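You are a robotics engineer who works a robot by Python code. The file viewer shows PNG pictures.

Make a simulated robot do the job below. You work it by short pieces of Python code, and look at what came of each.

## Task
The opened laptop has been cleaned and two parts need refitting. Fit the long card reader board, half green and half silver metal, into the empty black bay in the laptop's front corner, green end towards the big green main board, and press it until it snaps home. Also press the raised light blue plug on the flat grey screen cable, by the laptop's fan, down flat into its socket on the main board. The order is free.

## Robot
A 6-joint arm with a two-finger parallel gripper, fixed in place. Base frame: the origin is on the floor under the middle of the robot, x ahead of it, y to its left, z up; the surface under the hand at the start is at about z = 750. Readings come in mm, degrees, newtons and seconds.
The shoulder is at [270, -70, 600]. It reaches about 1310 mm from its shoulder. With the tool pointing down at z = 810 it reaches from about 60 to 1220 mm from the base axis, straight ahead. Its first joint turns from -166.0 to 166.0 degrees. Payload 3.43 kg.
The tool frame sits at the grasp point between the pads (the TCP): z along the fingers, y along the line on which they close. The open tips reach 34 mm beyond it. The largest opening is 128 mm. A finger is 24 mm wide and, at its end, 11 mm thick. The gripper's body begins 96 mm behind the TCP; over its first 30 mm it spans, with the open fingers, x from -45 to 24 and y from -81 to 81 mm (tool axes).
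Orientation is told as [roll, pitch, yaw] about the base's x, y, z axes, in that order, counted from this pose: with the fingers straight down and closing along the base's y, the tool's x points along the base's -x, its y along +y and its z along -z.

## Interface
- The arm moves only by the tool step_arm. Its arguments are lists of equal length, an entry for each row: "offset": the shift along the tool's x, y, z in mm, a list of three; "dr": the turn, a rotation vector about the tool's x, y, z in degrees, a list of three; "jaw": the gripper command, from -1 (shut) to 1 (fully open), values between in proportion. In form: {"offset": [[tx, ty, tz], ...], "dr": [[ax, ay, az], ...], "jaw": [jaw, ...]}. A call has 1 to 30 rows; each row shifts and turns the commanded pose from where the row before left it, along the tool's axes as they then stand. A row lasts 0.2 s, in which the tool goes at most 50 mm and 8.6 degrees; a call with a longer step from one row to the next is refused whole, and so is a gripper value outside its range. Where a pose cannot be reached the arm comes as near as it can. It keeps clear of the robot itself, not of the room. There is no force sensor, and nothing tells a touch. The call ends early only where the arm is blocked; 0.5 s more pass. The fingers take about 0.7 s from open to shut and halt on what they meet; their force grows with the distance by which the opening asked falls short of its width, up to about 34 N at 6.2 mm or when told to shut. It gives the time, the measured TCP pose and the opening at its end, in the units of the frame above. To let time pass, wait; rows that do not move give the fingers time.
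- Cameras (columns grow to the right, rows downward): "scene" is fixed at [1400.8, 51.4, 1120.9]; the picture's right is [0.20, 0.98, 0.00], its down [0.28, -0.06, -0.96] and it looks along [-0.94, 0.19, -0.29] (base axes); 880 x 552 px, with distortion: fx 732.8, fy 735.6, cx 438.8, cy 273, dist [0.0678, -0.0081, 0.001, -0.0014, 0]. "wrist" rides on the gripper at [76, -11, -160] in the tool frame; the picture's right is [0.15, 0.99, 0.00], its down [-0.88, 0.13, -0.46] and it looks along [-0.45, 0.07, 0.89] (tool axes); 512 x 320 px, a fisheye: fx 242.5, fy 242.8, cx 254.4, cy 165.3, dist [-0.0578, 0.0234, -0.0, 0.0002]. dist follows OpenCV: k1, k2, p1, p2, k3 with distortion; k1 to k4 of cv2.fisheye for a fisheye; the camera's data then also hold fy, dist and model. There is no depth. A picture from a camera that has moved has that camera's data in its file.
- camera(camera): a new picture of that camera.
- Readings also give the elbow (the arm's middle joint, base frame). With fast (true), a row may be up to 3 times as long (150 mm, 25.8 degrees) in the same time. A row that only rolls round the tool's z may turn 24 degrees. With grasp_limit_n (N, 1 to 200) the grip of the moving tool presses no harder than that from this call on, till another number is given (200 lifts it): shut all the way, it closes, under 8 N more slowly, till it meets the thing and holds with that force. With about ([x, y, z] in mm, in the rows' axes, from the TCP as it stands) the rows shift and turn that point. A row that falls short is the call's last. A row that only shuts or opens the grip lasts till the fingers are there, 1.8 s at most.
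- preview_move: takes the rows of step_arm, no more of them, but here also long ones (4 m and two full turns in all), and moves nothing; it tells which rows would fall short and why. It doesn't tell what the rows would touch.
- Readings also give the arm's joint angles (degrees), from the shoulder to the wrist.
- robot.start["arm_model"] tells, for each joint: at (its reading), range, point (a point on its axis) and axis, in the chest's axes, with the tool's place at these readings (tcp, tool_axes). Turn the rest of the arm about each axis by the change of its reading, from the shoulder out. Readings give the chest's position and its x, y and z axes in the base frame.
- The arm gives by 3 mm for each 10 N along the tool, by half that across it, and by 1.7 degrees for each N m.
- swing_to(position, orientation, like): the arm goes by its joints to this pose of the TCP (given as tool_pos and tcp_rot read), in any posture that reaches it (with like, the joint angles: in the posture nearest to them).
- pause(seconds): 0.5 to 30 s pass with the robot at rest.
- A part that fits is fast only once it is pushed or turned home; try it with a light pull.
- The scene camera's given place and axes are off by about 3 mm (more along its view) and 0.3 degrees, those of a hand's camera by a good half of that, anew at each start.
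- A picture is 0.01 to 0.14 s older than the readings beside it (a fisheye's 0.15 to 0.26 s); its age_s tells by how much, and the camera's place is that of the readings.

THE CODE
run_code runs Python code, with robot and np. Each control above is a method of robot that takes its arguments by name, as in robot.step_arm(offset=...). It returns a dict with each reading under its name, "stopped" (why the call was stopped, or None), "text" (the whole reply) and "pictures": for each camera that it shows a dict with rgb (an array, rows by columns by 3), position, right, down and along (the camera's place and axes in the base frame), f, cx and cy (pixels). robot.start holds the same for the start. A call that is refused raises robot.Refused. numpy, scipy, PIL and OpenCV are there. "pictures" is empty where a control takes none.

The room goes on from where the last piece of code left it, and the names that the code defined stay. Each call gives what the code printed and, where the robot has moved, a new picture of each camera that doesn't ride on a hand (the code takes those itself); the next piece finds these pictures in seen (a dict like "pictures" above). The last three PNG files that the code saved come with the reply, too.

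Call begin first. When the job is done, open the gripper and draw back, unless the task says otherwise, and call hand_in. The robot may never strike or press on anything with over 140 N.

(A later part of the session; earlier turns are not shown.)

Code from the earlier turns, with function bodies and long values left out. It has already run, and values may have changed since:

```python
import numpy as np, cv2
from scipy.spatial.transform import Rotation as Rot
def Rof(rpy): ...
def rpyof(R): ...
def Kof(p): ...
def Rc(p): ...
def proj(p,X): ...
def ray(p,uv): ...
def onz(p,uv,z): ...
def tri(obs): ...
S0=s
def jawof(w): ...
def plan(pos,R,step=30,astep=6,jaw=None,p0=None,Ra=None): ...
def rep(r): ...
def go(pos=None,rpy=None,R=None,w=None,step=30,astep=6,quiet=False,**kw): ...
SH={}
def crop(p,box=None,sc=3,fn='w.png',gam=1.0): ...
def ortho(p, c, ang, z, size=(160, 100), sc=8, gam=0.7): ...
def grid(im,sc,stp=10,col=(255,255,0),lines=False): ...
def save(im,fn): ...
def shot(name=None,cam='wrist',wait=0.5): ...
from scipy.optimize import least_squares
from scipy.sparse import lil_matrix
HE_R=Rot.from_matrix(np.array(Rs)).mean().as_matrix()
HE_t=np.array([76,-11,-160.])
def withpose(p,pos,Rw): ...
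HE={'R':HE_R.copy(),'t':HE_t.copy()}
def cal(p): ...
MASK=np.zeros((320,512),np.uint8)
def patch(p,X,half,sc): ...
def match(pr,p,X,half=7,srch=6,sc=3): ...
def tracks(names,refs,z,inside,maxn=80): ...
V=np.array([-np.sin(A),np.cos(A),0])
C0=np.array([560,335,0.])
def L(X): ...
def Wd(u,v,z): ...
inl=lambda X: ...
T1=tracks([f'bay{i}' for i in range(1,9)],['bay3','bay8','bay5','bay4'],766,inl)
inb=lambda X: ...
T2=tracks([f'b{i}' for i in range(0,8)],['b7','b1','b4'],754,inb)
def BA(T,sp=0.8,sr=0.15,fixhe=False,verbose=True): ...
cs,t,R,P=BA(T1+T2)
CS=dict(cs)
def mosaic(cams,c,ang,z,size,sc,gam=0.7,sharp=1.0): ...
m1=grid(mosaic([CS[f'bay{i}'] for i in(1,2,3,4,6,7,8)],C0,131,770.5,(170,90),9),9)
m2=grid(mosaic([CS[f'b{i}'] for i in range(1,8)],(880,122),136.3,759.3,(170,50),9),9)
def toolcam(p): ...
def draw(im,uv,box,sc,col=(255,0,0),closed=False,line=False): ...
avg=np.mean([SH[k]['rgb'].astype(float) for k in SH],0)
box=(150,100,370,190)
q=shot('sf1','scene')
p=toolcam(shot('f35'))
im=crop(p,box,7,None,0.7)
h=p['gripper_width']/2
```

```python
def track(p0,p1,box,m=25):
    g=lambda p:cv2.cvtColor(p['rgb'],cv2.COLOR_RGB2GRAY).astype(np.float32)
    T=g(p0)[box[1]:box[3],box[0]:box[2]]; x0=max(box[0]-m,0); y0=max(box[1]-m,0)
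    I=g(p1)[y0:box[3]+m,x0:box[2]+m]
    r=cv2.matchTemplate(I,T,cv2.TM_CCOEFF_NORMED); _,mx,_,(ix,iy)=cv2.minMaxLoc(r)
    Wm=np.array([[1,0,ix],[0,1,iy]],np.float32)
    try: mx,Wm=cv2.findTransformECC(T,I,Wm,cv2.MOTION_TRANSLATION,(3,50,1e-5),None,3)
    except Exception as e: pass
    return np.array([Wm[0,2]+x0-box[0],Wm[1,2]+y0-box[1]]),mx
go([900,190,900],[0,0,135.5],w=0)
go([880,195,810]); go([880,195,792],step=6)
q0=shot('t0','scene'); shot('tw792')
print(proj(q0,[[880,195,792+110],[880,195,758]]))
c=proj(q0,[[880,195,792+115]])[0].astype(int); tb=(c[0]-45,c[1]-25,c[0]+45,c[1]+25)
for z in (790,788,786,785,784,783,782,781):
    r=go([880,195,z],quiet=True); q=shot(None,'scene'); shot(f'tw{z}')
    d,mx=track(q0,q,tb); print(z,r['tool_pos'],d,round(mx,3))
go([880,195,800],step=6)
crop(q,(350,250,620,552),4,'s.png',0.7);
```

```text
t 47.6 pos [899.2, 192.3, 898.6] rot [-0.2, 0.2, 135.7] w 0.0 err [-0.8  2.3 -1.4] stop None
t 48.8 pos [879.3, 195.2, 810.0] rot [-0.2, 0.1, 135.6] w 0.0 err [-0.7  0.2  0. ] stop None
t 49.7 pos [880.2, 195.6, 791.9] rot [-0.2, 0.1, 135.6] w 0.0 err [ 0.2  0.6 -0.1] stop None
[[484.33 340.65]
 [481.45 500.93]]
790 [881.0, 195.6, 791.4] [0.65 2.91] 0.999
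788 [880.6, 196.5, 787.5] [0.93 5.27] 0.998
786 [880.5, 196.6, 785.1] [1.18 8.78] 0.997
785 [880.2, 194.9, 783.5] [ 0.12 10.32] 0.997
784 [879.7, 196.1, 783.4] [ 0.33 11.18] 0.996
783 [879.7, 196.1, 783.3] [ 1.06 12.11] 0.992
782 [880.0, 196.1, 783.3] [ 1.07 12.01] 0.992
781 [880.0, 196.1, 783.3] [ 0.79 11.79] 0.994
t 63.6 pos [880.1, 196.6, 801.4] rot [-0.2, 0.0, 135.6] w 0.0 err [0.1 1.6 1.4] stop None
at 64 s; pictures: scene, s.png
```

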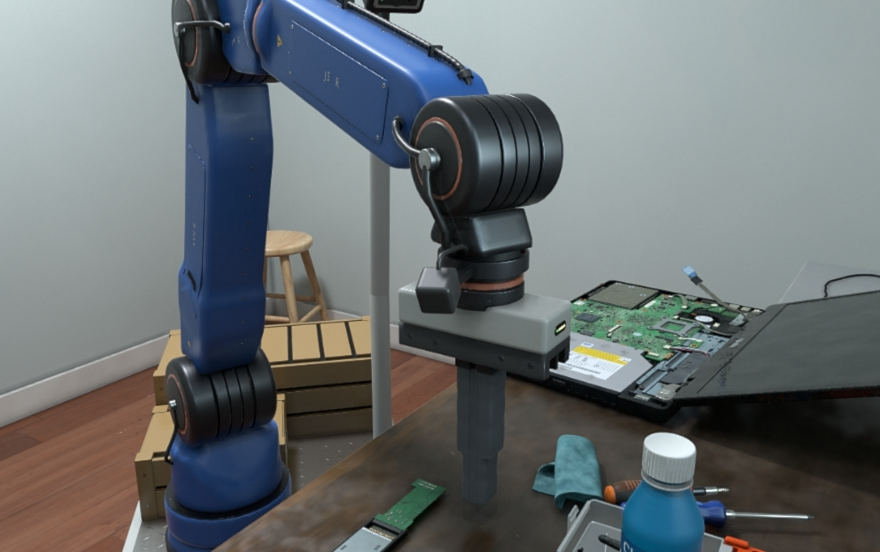

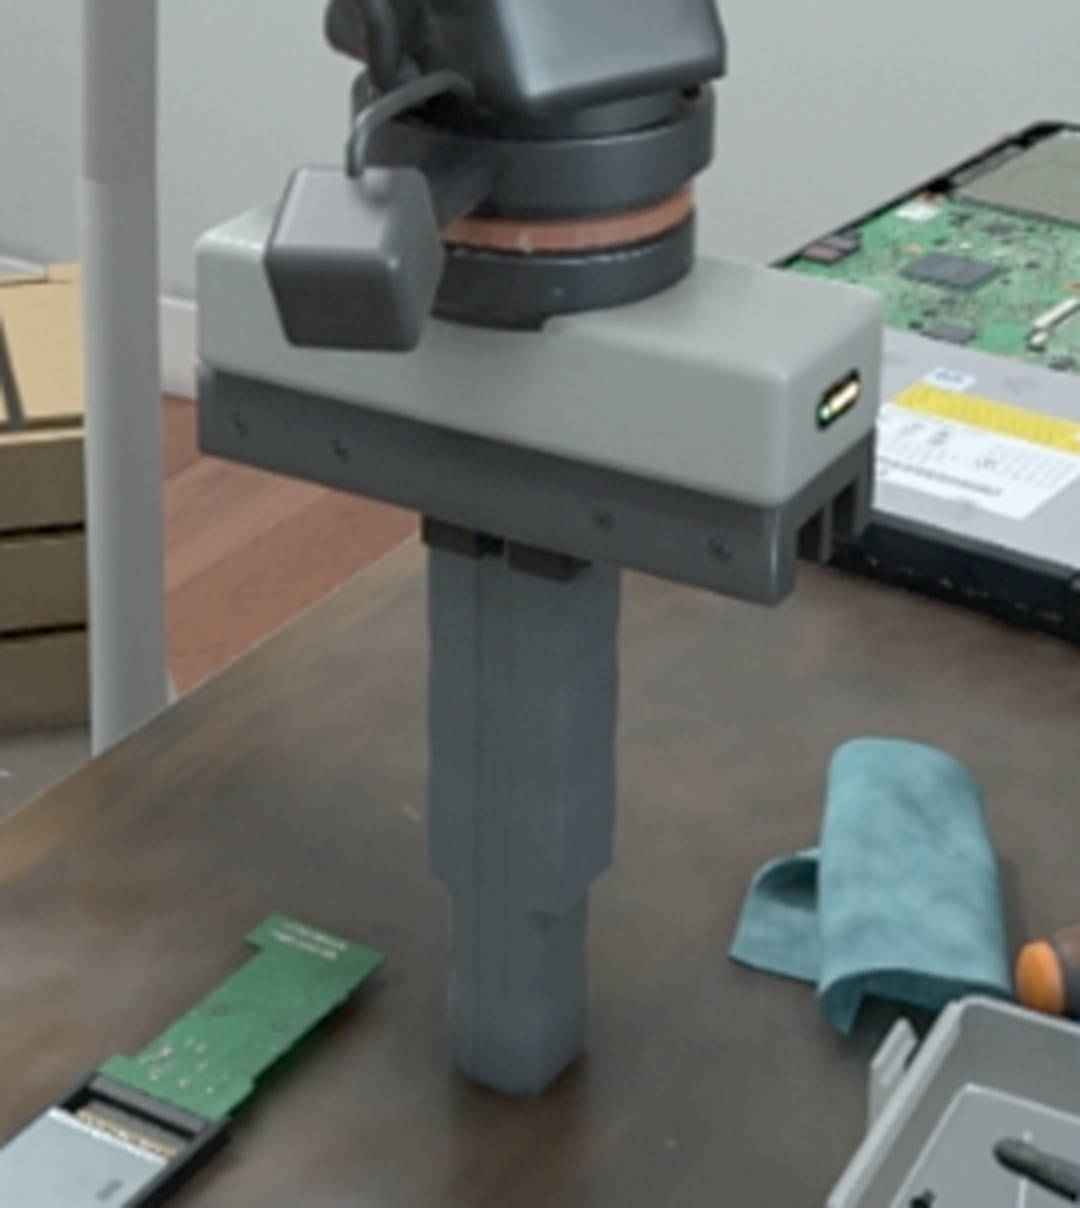

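```python
HE_t=np.array([76,-11,-157.5])
cs,t,R,P=BA(T1+T2,verbose=False); HE['t']=t; HE['R']=R; CS=dict(cs); print(t)
P1=P[:len(T1)]; P2=P[len(T1):]
print(np.sort(P2[:,2]))
go([880,195,920],w=128)
go([520,520,920],[0,0,41]); p=shot('p0'); crop(p,fn='w.png',gam=0.8)
go([500,560,910],[0,0,41]); p=shot('p1'); crop(p,fn='w2.png',gam=0.8)
crop(S0,(640,255,780,345),10,'s.png',0.8);
```

```text
[  74.8   -12.41 -157.47]
[749.91 749.98 750.48 752.13 754.29 755.25 755.71 756.23 756.24 756.48
 756.48 756.56 756.57 756.58 756.63 756.67 756.97 757.01 757.03 757.06
 757.06 757.06 757.09 757.16 757.28 757.53 757.61 757.76 758.19 761.59]
t 64.8 pos [879.8, 193.9, 921.6] rot [-0.3, 0.0, 135.6] w 127.8 err [-0.2 -1.1  1.6] stop None
t 68.6 pos [520.1, 519.8, 918.9] rot [-0.3, 0.1, 41.0] w 127.8 err [ 0.1 -0.2 -1.1] stop None
t 70.0 pos [502.7, 560.1, 905.4] rot [-0.1, 0.1, 41.2] w 127.8 err [ 2.7  0.1 -4.6] stop None
at 71 s; pictures: scene, w.png, w2.png, s.png
```

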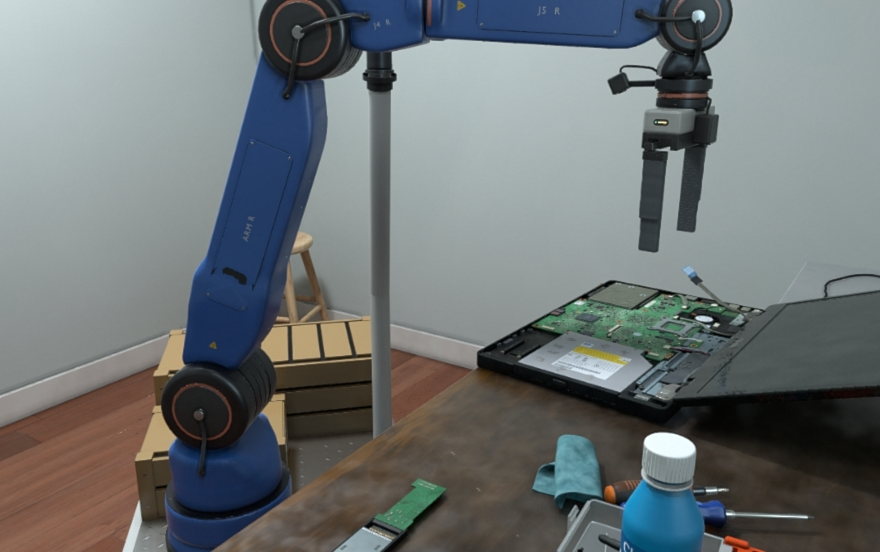

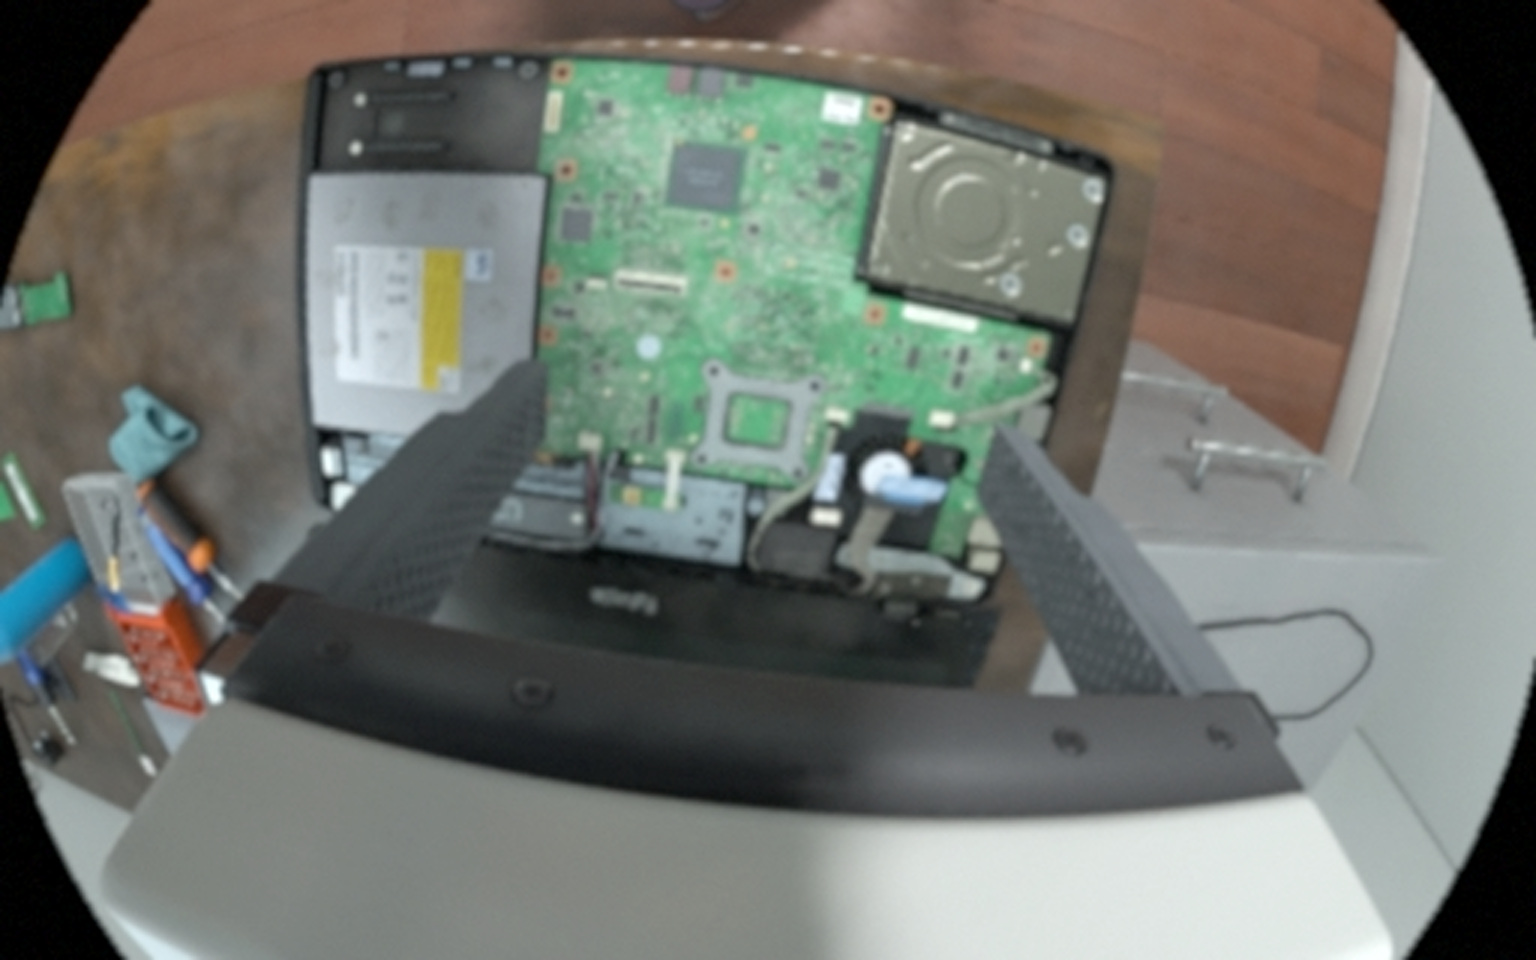

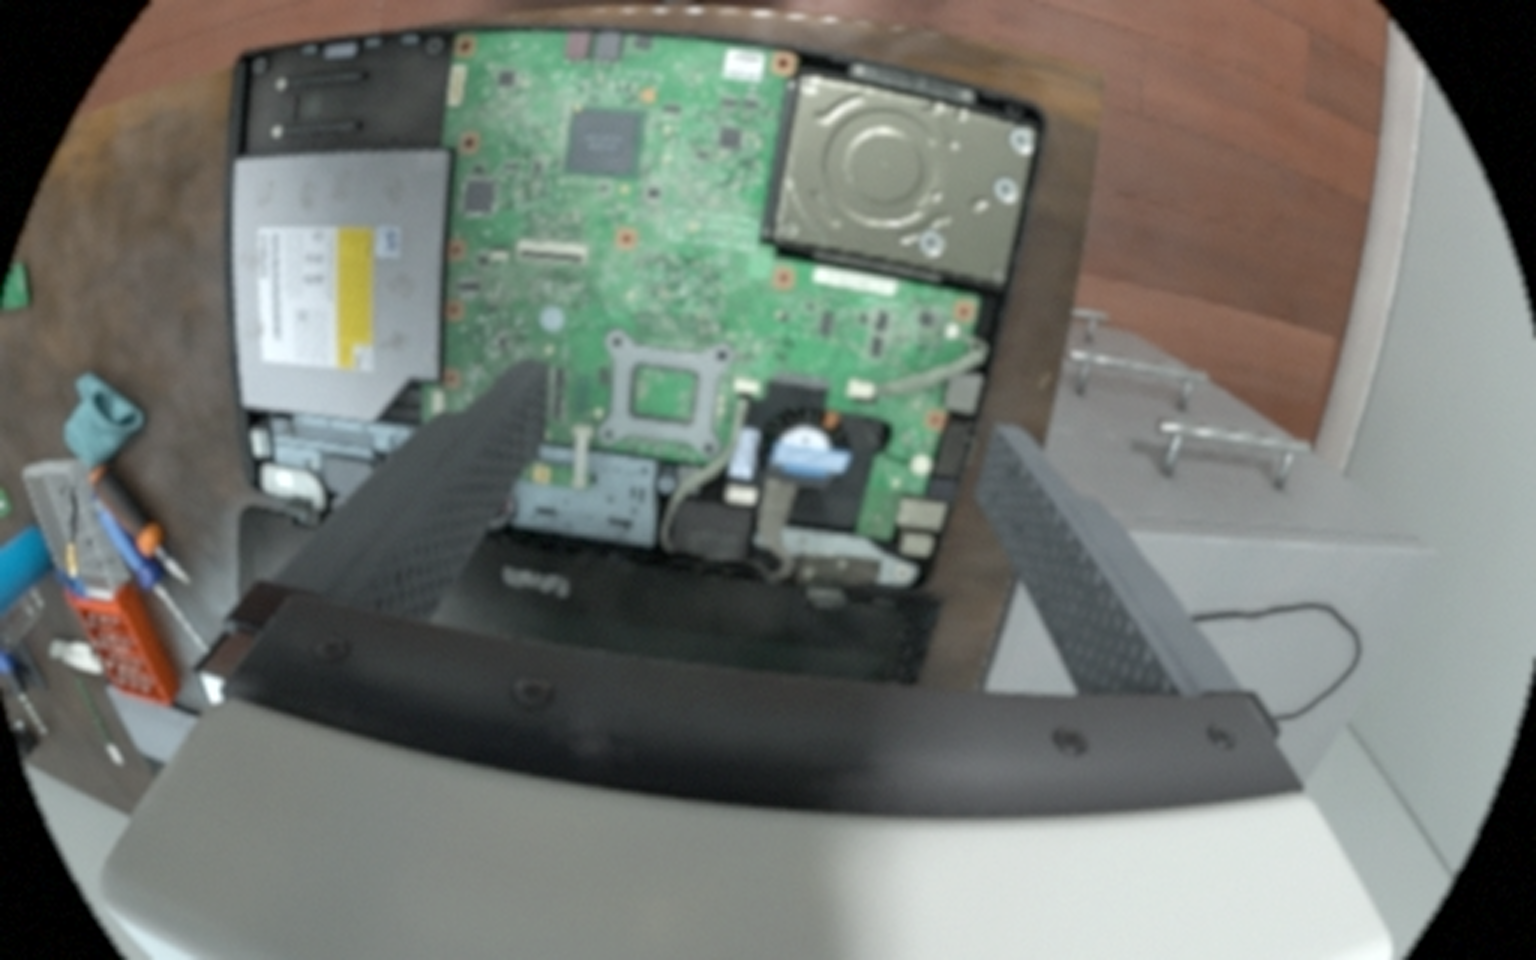

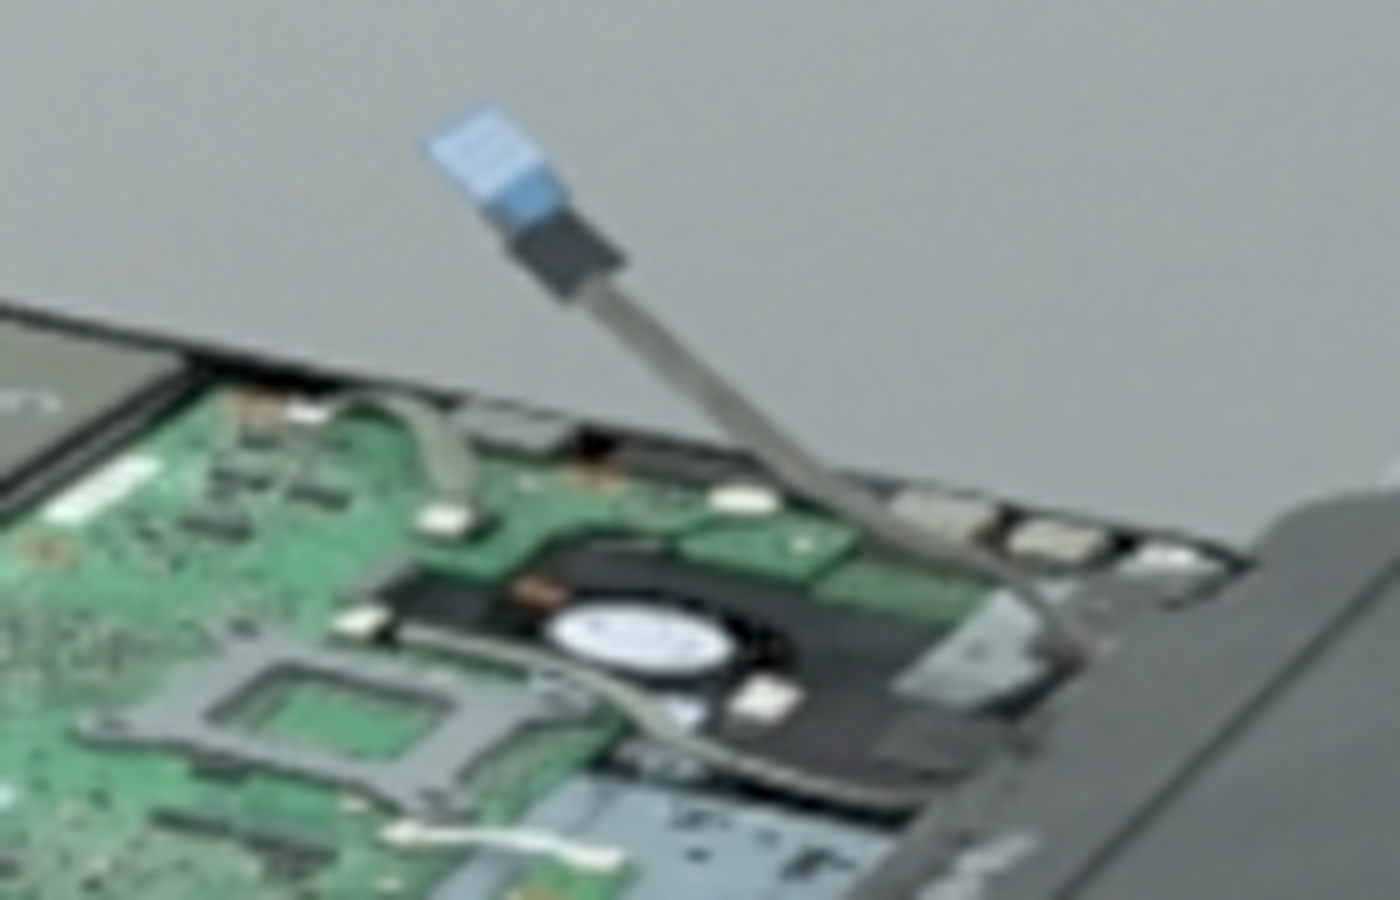

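```python
go([490,590,905],[0,0,0]); shot('p2')
go([510,585,905],[0,0,-49]); shot('p3')
go([570,515,860],[0,0,-49]); shot('p4')
go([510,585,905],[0,0,-49])
go([510,585,905],[0,0,90]); shot('p5')
go([500,595,905],[0,0,131]); shot('p6')
go([450,545,880],[0,0,131]); shot('p7')
go([450,545,880],[0,0,41]); go([455,550,840],[0,0,41]); shot('p8')
go([455,550,905])
ims=[]
for k in ['p2','p3','p4','p6','p7','p8']:
    c=proj(cal(SH[k]),[[515,605,795]])[0].astype(int); b=(max(c[0]-65,0),max(c[1]-55,0)); print(k,b)
    ims.append(crop(SH[k],(b[0],b[1],b[0]+130,b[1]+110),5,None,0.8))
save(np.vstack([np.hstack(ims[0:3]),np.hstack(ims[3:6])]),'o.png')
```

```text
t 72.9 pos [490.4, 588.6, 904.0] rot [0.1, 0.2, 0.0] w 127.8 err [ 0.4 -1.4 -1. ] stop None
t 75.7 pos [510.7, 585.1, 903.9] rot [0.1, -0.3, -49.1] w 127.8 err [ 0.7  0.1 -1.1] stop None
t 77.3 pos [569.9, 516.4, 860.9] rot [0.1, 0.0, -49.0] w 127.8 err [-0.1  1.4  0.9] stop None
t 79.1 pos [511.6, 585.9, 905.2] rot [0.0, -0.3, -49.0] w 127.8 err [1.6 0.9 0.2] stop None
t 84.2 pos [510.6, 584.4, 904.9] rot [-0.1, 0.4, 90.1] w 127.8 err [ 0.6 -0.6 -0.1] stop None
t 86.6 pos [500.4, 595.3, 904.3] rot [0.1, 0.3, 131.1] w 127.8 err [ 0.4  0.3 -0.7] stop None
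t 88.1 pos [451.1, 546.5, 879.2] rot [0.1, 0.3, 130.9] w 127.8 err [ 1.1  1.5 -0.8] stop None
t 91.9 pos [450.8, 546.3, 878.8] rot [-0.2, 0.2, 40.9] w 127.8 err [ 0.8  1.3 -1.2] stop None
t 92.8 pos [454.4, 548.6, 839.6] rot [-0.2, 0.3, 41.1] w 127.8 err [-0.6 -1.4 -0.4] stop None
t 94.3 pos [454.4, 550.5, 904.9] rot [-0.1, 0.2, 41.1] w 127.8 err [-0.6  0.5 -0.1] stop None
p2 (np.int64(200), np.int64(84))
p3 (np.int64(207), np.int64(55))
p4 (np.int64(227), 0)
p6 (np.int64(175), np.int64(58))
p7 (np.int64(109), np.int64(61))
p8 (np.int64(181), np.int64(155))
at 94 s; pictures: scene, o.png
```

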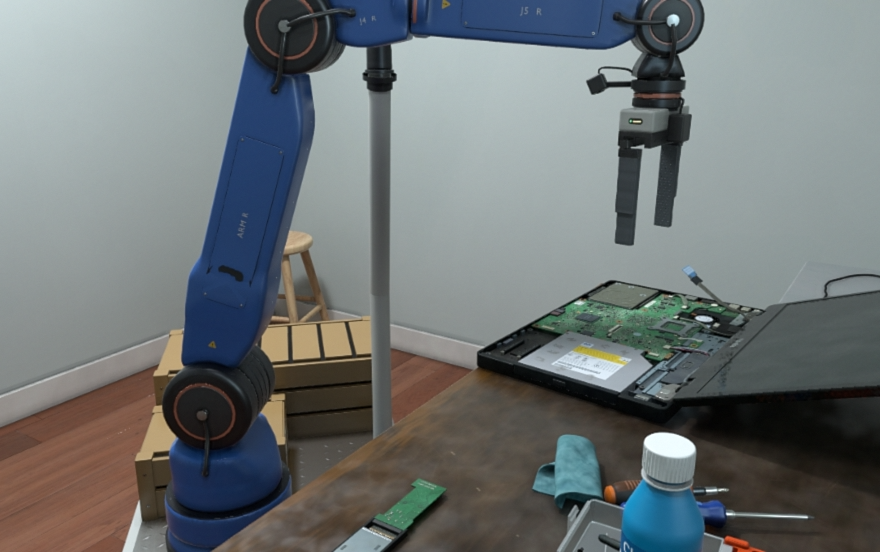

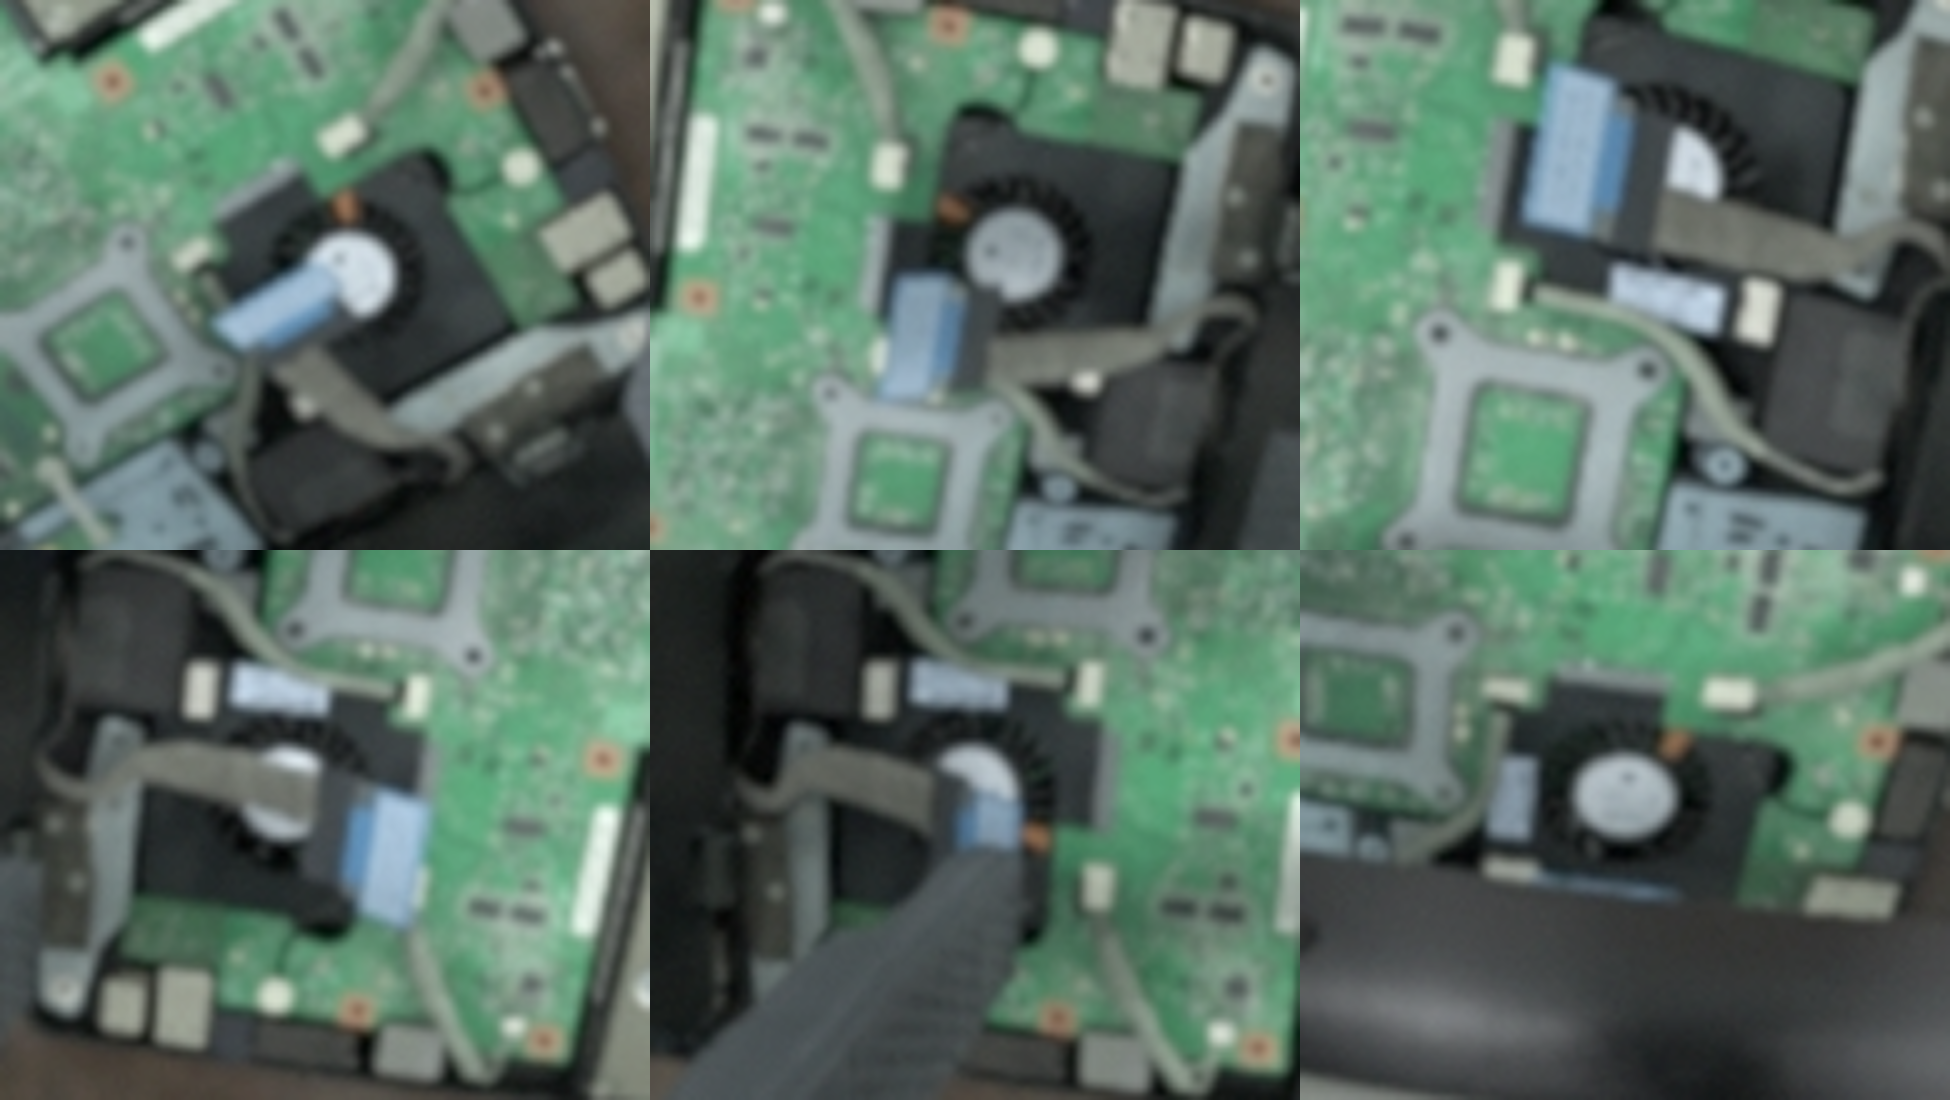

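```python
pn=[f'p{i}' for i in range(9)]
inl2=lambda X:55<L(X)[0]<300 and -205<L(X)[1]<15 and not (195<L(X)[0]<260 and L(X)[1]<-120)
T3=tracks(pn+['bay3','bay1','bay8'],['p8','p4','p0','p6'],769,inl2,maxn=60); print(len(T3))
cs,t,R,P=BA(T1+T2+T3); HE['t']=t; HE['R']=R; CS=dict(cs)
P1=P[:len(T1)]; P2=P[len(T1):len(T1)+len(T2)]; P3=P[len(T1)+len(T2):]
off={'p2':(200,84,0,0),'p3':(207,55,650,0),'p4':(227,0,1300,0),'p6':(175,58,0,550),'p7':(109,61,650,550),'p8':(181,155,1300,550)}
def px(k,x,y): o=off[k]; return CS[k],np.array([o[0]+(x-o[2]+.5)/5-.5,o[1]+(y-o[3]+.5)/5-.5])
def T_(name,*a):
    X,e=tri([px(*i) for i in a]); print(name,L(X),e); return X
T_('tip -u',('p2',214,322),('p3',880,397),('p4',1523,222),('p6',426,798),('p7',1020,800))
T_('tip +u',('p2',322,262),('p3',897,273),('p4',1553,65),('p6',408,927))
T_('back -u',('p2',238,350),('p3',927,398),('p4',1592,232),('p6',372,788))
T_('back +u',('p3',948,277),('p4',1615,73),('p6',357,917))
T_('cable top',('p2',293,357),('p3',990,360),('p4',1660,222),('p6',312,792),('p7',930,803))
T_('cable neck',('p2',385,438),('p3',1170,333),('p4',1848,262),('p6',145,762),('p7',812,762))
T_('sock -u',('p2',217,215),('p3',870,310),('p4',1487,228),('p6',430,735),('p7',1108,735),('p8',1552,675))
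T_('sock +u',('p2',297,166),('p3',880,216),('p4',1502,120),('p7',1105,825),('p8',1668,685))
T_('fan',('p3',1015,255),('p8',1625,795),('p2',350,272))
save(grid(mosaic([CS[k] for k in ('p8','p0','p1','p3','p6')],Wd(225,-160,0),131,770,(120,120),9),9),'o.png')
```

```text
206
it 39 rms 0.2900090630619336 he [-1.06 -1.84 -1.    0.05  0.05  0.01] sd [0.28 0.26 2.   0.05 0.06 0.08]
b0 23 [ 0.45  0.36  1.17  0.09 -0.08 -0.15]  read-cmd [0.3 1.5 2.2]
b1 23 [-1.29 -0.18 -1.07  0.03 -0.04 -0.04]  read-cmd [-2.4  0.  -1.2]
b2 15 [-0.13 -0.51 -0.41  0.01 -0.   -0.03]  read-cmd [-1.1 -0.4  0.7]
b3 22 [ 0.47  0.41  0.27 -0.01 -0.05  0.  ]  read-cmd [ 0.4 -0.5 -0.1]
b4 23 [ 0.45 -0.16  0.59 -0.    0.02 -0.04]  read-cmd [ 0.9 -1.8  0.4]
b5 20 [-0.2   0.55  0.19 -0.07 -0.12  0.13]  read-cmd [-0.6 -0.1 -0.3]
b6 23 [ 0.42  0.16 -1.24 -0.07  0.06  0.04]  read-cmd [ 2.  -0.1 -1.3]
b7 27 [-0.05 -0.25 -0.64 -0.03  0.02  0.13]  read-cmd [ 1.   0.1 -1.9]
bay1 139 [-0.75 -0.38  0.11 -0.31 -0.11  0.  ]  read-cmd [-0.8 -1.5 -1. ]
bay2 93 [-1.08  0.72 -0.54 -0.05 -0.15 -0.04]  read-cmd [0.3 0.8 0.9]
bay3 169 [-1.02  0.11  0.33 -0.18  0.07  0.09]  read-cmd [ 0.   2.1 -0.4]
bay4 69 [ 1.34 -1.13 -0.64 -0.09 -0.12 -0.13]  read-cmd [-0.2 -0.4 -0.8]
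bay5 21 [ 0.36 -0.05 -0.25  0.01  0.   -0.  ]  read-cmd [ 0.6 -0.6  2. ]
bay6 38 [-0.65  1.03 -0.58  0.05 -0.05  0.  ]  read-cmd [-0.8  1.1  0.3]
bay7 51 [-0.84 -0.87 -0.39  0.15 -0.25  0.12]  read-cmd [ 0.1 -1.7  0.7]
bay8 106 [-0.01 -0.66 -0.69  0.21 -0.14 -0.01]  read-cmd [ 0.8 -0.4 -0.1]
p0 175 [ 0.95  0.8  -0.42  0.04  0.02  0.05]  read-cmd [ 0.   0.  -1.1]
p1 160 [ 0.9   0.9  -1.81  0.52  0.56  0.16]  read-cmd [ 2.7  0.2 -4.7]
p2 146 [ 0.79 -0.94  0.06  0.2   0.18 -0.06]  read-cmd [ 0.5 -1.3 -1. ]
p3 124 [ 1.06  0.25  0.48  0.01 -0.03 -0.01]  read-cmd [ 0.6  0.  -1. ]
p4 113 [-0.79  0.84  1.73  0.06  0.11  0.03]  read-cmd [-0.4  1.5  1.2]
p5 162 [ 0.2  -1.02  1.24 -0.26  0.74  0.1 ]  read-cmd [ 0.8 -0.6 -0.2]
p6 150 [-0.11 -0.55  1.4   0.06 -0.18 -0.05]  read-cmd [ 0.4  0.2 -0.6]
p7 144 [ 0.66  0.18  0.49  0.02  0.01 -0.14]  read-cmd [ 1.   1.5 -0.7]
p8 115 [-0.6  -1.1   0.3  -0.06  0.22  0.04]  read-cmd [-0.6 -1.3 -0.3]
tip -u [ 213.95 -124.69  833.01] [array([-0.4, -0.3]), array([-0.3,  0. ]), array([ 0.4, -0.1]), array([-0.3,  0.3]), array([-0.2, -0.2])]
tip +u [ 240.14 -124.65  835.13] [array([-0.4, -0.5]), array([0.2, 0.5]), array([-0.2, -0.6]), array([-0.6,  0. ])]
back -u [ 214.   -134.94  829.21] [array([0.4, 0.2]), array([ 0.2, -0.1]), array([-0.7,  0.3]), array([0.2, 0. ])]
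back +u [ 240.66 -134.5   832.06] [array([-0.1, -0. ]), array([-0.1,  0.2]), array([-0.1,  0.2])]
cable top [ 219.87 -147.56  816.9 ] [array([0.2, 0.4]), array([-0.2,  0.3]), array([-0., -1.]), array([-0.3,  0.4]), array([ 0.4, -1. ])]
cable neck [ 222.96 -191.27  786.22] [array([ 1.2, -1.1]), array([-2.7,  1.1]), array([-0.1, -0.7]), array([-1.7, -1. ]), array([-1.1,  0.4])]
sock -u [ 213.63 -122.    768.95] [array([-0.2,  0.2]), array([-0.1,  0.4]), array([0.5, 0.7]), array([0.1, 1.2]), array([-0.1, -0.9]), array([ 1.1, -0.4])]
sock +u [ 237.94 -121.39  767.95] [array([-0.4, -0.5]), array([0.2, 0.4]), array([0.5, 0.3]), array([-0.4,  0.9]), array([-0.2, -0.5])]
fan [ 233.13 -156.06  763.6 ] [array([-0.2, -0.3]), array([ 0.2, -0.2]), array([-0.1,  0.6])]
at 94 s; pictures: o.png
```

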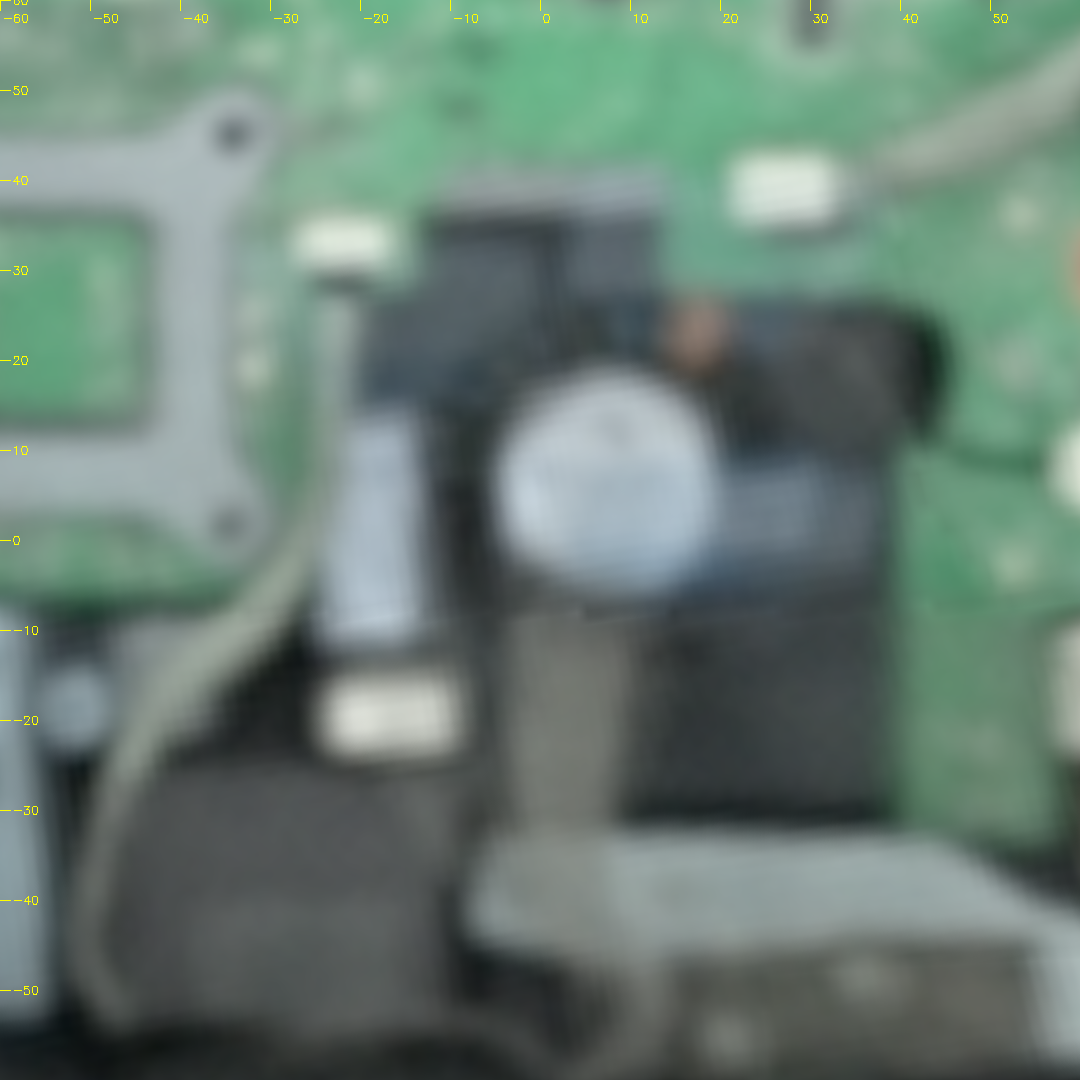

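```python
MASK0=MASK.copy()
def patch(p,X,half,sc):
    n=int(half*sc); g=(np.arange(-n,n+1))/sc
    P=np.array(X)+np.stack([g[None,:]+0*g[:,None],g[:,None]+0*g[None,:],0*g[:,None]+0*g[None,:]],-1)
    uv=proj(p,P.reshape(-1,3)).reshape(2*n+1,2*n+1,2).astype(np.float32)
    M=p.get('mask',MASK0 if p['model']=='fisheye' else np.full(p['rgb'].shape[:2],255,np.uint8))
    ok=cv2.remap(M,uv[...,0],uv[...,1],cv2.INTER_NEAREST)
    return cv2.remap(p['rgb'].astype(np.float32),uv[...,0],uv[...,1],cv2.INTER_CUBIC),ok
def mkmask(w,extra=None):
    M=np.zeros((320,512),np.uint8); cv2.circle(M,(254,165),245,255,-1)
    cv2.fillPoly(M,[(np.array([[0,640],[180,640],[250,570],[460,605],[760,655],[1050,675],[1260,675],[1536,900],[1536,960],[0,960]])/3).astype(np.int32)],0)
    tc=toolcam(SH['b0'])
    for s in(-1,1):
        pts=[[x,s*(w/2+y),z] for x in(-14,14) for y,z in((-2,35),(13,35),(-2,-90),(20,-90),(20,-2))]
        cv2.fillConvexPoly(M,cv2.convexHull(proj(tc,pts).astype(np.int32)),0)
    if extra is not None: cv2.fillConvexPoly(M,cv2.convexHull(proj(tc,extra).astype(np.int32)),0)
    return M
MAP=[]
for (X0,o),X in zip(T1+T3,np.vstack([P1,P3])):
    e=[np.linalg.norm(proj(CS[k],X)[0]-uv) for k,uv in o.items()]
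    if len(o)>=4 and max(e)<0.6 and 760<X[2]<776: MAP.append((X,list(o)))
MAPB=[]
for (X0,o),X in zip(T2,P2):
    e=[np.linalg.norm(proj(CS[k],X)[0]-uv) for k,uv in o.items()]
    if len(o)>=4 and max(e)<0.6: MAPB.append((X,list(o)))
print(len(MAP),len(MAPB))
def locate(p,mp=None,extra=None,verbose=True,srch=6,sp=3.,sr=0.15):
    mp=MAP if mp is None else mp
    p=dict(p); p['mask']=mkmask(p['gripper_width'],extra); q=cal(p); Xs=[];us=[]
    for X,ks in mp:
        uv=proj(q,X)[0]
        if not(0<=uv[0]<512 and 0<=uv[1]<320) or p['mask'][int(uv[1]),int(uv[0])]==0: continue
        k=min(ks,key=lambda k:np.linalg.norm(CS[k]['position']-q['position']))
        m=match(CS[k],q,X,srch=srch)
        if m and m[1]>0.85: Xs.append(X); us.append(m[0])
    Xs=np.array(Xs);us=np.array(us)
    def cam(d):
        Rt=Rot.from_rotvec(np.radians(d[3:])).as_matrix()@p['cR']
        return withpose(p,p['cp']+d[:3]+Rt@HE['t'],Rt@HE['R']),Rt
    f=lambda d:np.r_[((proj(cam(d)[0],Xs)-us)/0.25).ravel(),d/[sp,sp,sp,sr,sr,sr]]
    s=least_squares(f,np.zeros(6),loss='soft_l1'); q,Rt=cam(s.x); q['tp']=p['cp']+s.x[:3]; q['tR']=Rt
    if verbose: print('n',len(Xs),'rms %.2f'%(np.sqrt(np.mean(s.fun[:-6]**2))*.25),'cmd',L(p['cp']),'seen',L(q['tp']),'drot',s.x[3:],'read',L(p['tool_pos']))
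    return q
# scene camera
Sq=withpose(S0,S0['position'],Rc(S0).T)
man=[(Wd(-39.8,2.9,767.5),(470+32.7,305+46.5)),(Wd(45.4,13.8,768),(470+60.0,305+24.3)),(Wd(61.5,12.6,768.6),(470+66.0,305+20.3)),(Wd(233.1,-156,763.6),(640+63.8,255+63.5))]
for X,uv in man: print(proj(Sq,X)[0]-np.array(uv)+0.5)
def scam(d): return withpose(S0,S0['position']+d[:3],Rot.from_rotvec(np.radians(d[3:])).as_matrix()@Rc(S0).T)
Xs=np.array([m[0] for m in man]); us=np.array([m[1] for m in man])-0.5
for it in range(3):
    s=least_squares(lambda d:np.r_[((proj(scam(d),Xs)-us)/0.4).ravel(),d/[3,3,3,.3,.3,.3]],np.zeros(6),loss='soft_l1'); SC=scam(s.x)
    print(len(Xs),s.x,np.median(np.abs(s.fun[:-6]))*.4)
    if it==2: break
    Xs=[];us=[]
    for X,ks in MAP+MAPB:
        m=match(CS[ks[0]],SC,X,half=9,srch=6)
        if m and m[1]>0.8: Xs.append(X); us.append(m[0])
    Xs=np.array(Xs); us=np.array(us)
def scene(p): return withpose(p,SC['position'],Rc(SC).T)
def plane(p,O,ex,ey,size,sc,gam=0.8):
    W,H=int(size[0]*sc),int(size[1]*sc)
    xs=(np.arange(W)-W/2)/sc; ys=-(np.arange(H)-H/2)/sc
    X=np.array(O)+xs[None,:,None]*np.array(ex)+ys[:,None,None]*np.array(ey)
    uv=proj(p,X.reshape(-1,3)).reshape(H,W,2).astype(np.float32)
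    return (255*(cv2.remap(p['rgb'],uv[...,0],uv[...,1],cv2.INTER_CUBIC)/255.)**gam).astype(np.uint8)
Z=np.array([0,0,1.])
save(grid(plane(SC,Wd(214,-160,800),-V,Z,(140,100),10),10,lines=True),'s.png')
for k in('p0','p1','p8'): locate(SH[k])
```

```text
60 14
[ 2.46 -4.42]
[ 2.44 -3.92]
[ 3.27 -3.51]
[ 3.06 -1.51]
4 [-0.94  0.84  2.03 -0.48  0.34 -0.4 ] 0.1857420786851378
22 [-1.76  0.26  2.2   0.65 -0.06  0.08] 0.38043935890937064
28 [-1.75 -2.93  6.95  1.09 -0.47  0.12] 0.5124340889145742
n 41 rms 0.40 cmd [165.86 -91.18 920.  ] seen [164.4  -92.79 919.27] drot [-0.1   0.2  -0.17] read [165.86 -91.18 918.9 ]
n 39 rms 0.29 cmd [ 209.17 -102.33  910.  ] seen [ 206.42 -103.61  906.02] drot [-0.18 -0.1  -0.19] read [ 207.55 -104.5   905.3 ]
n 37 rms 0.36 cmd [231.15 -61.81 840.  ] seen [228.65 -60.6  839.05] drot [-0.2  -0.18 -0.16] read [230.56 -60.5  839.7 ]
at 94 s; pictures: s.png
```

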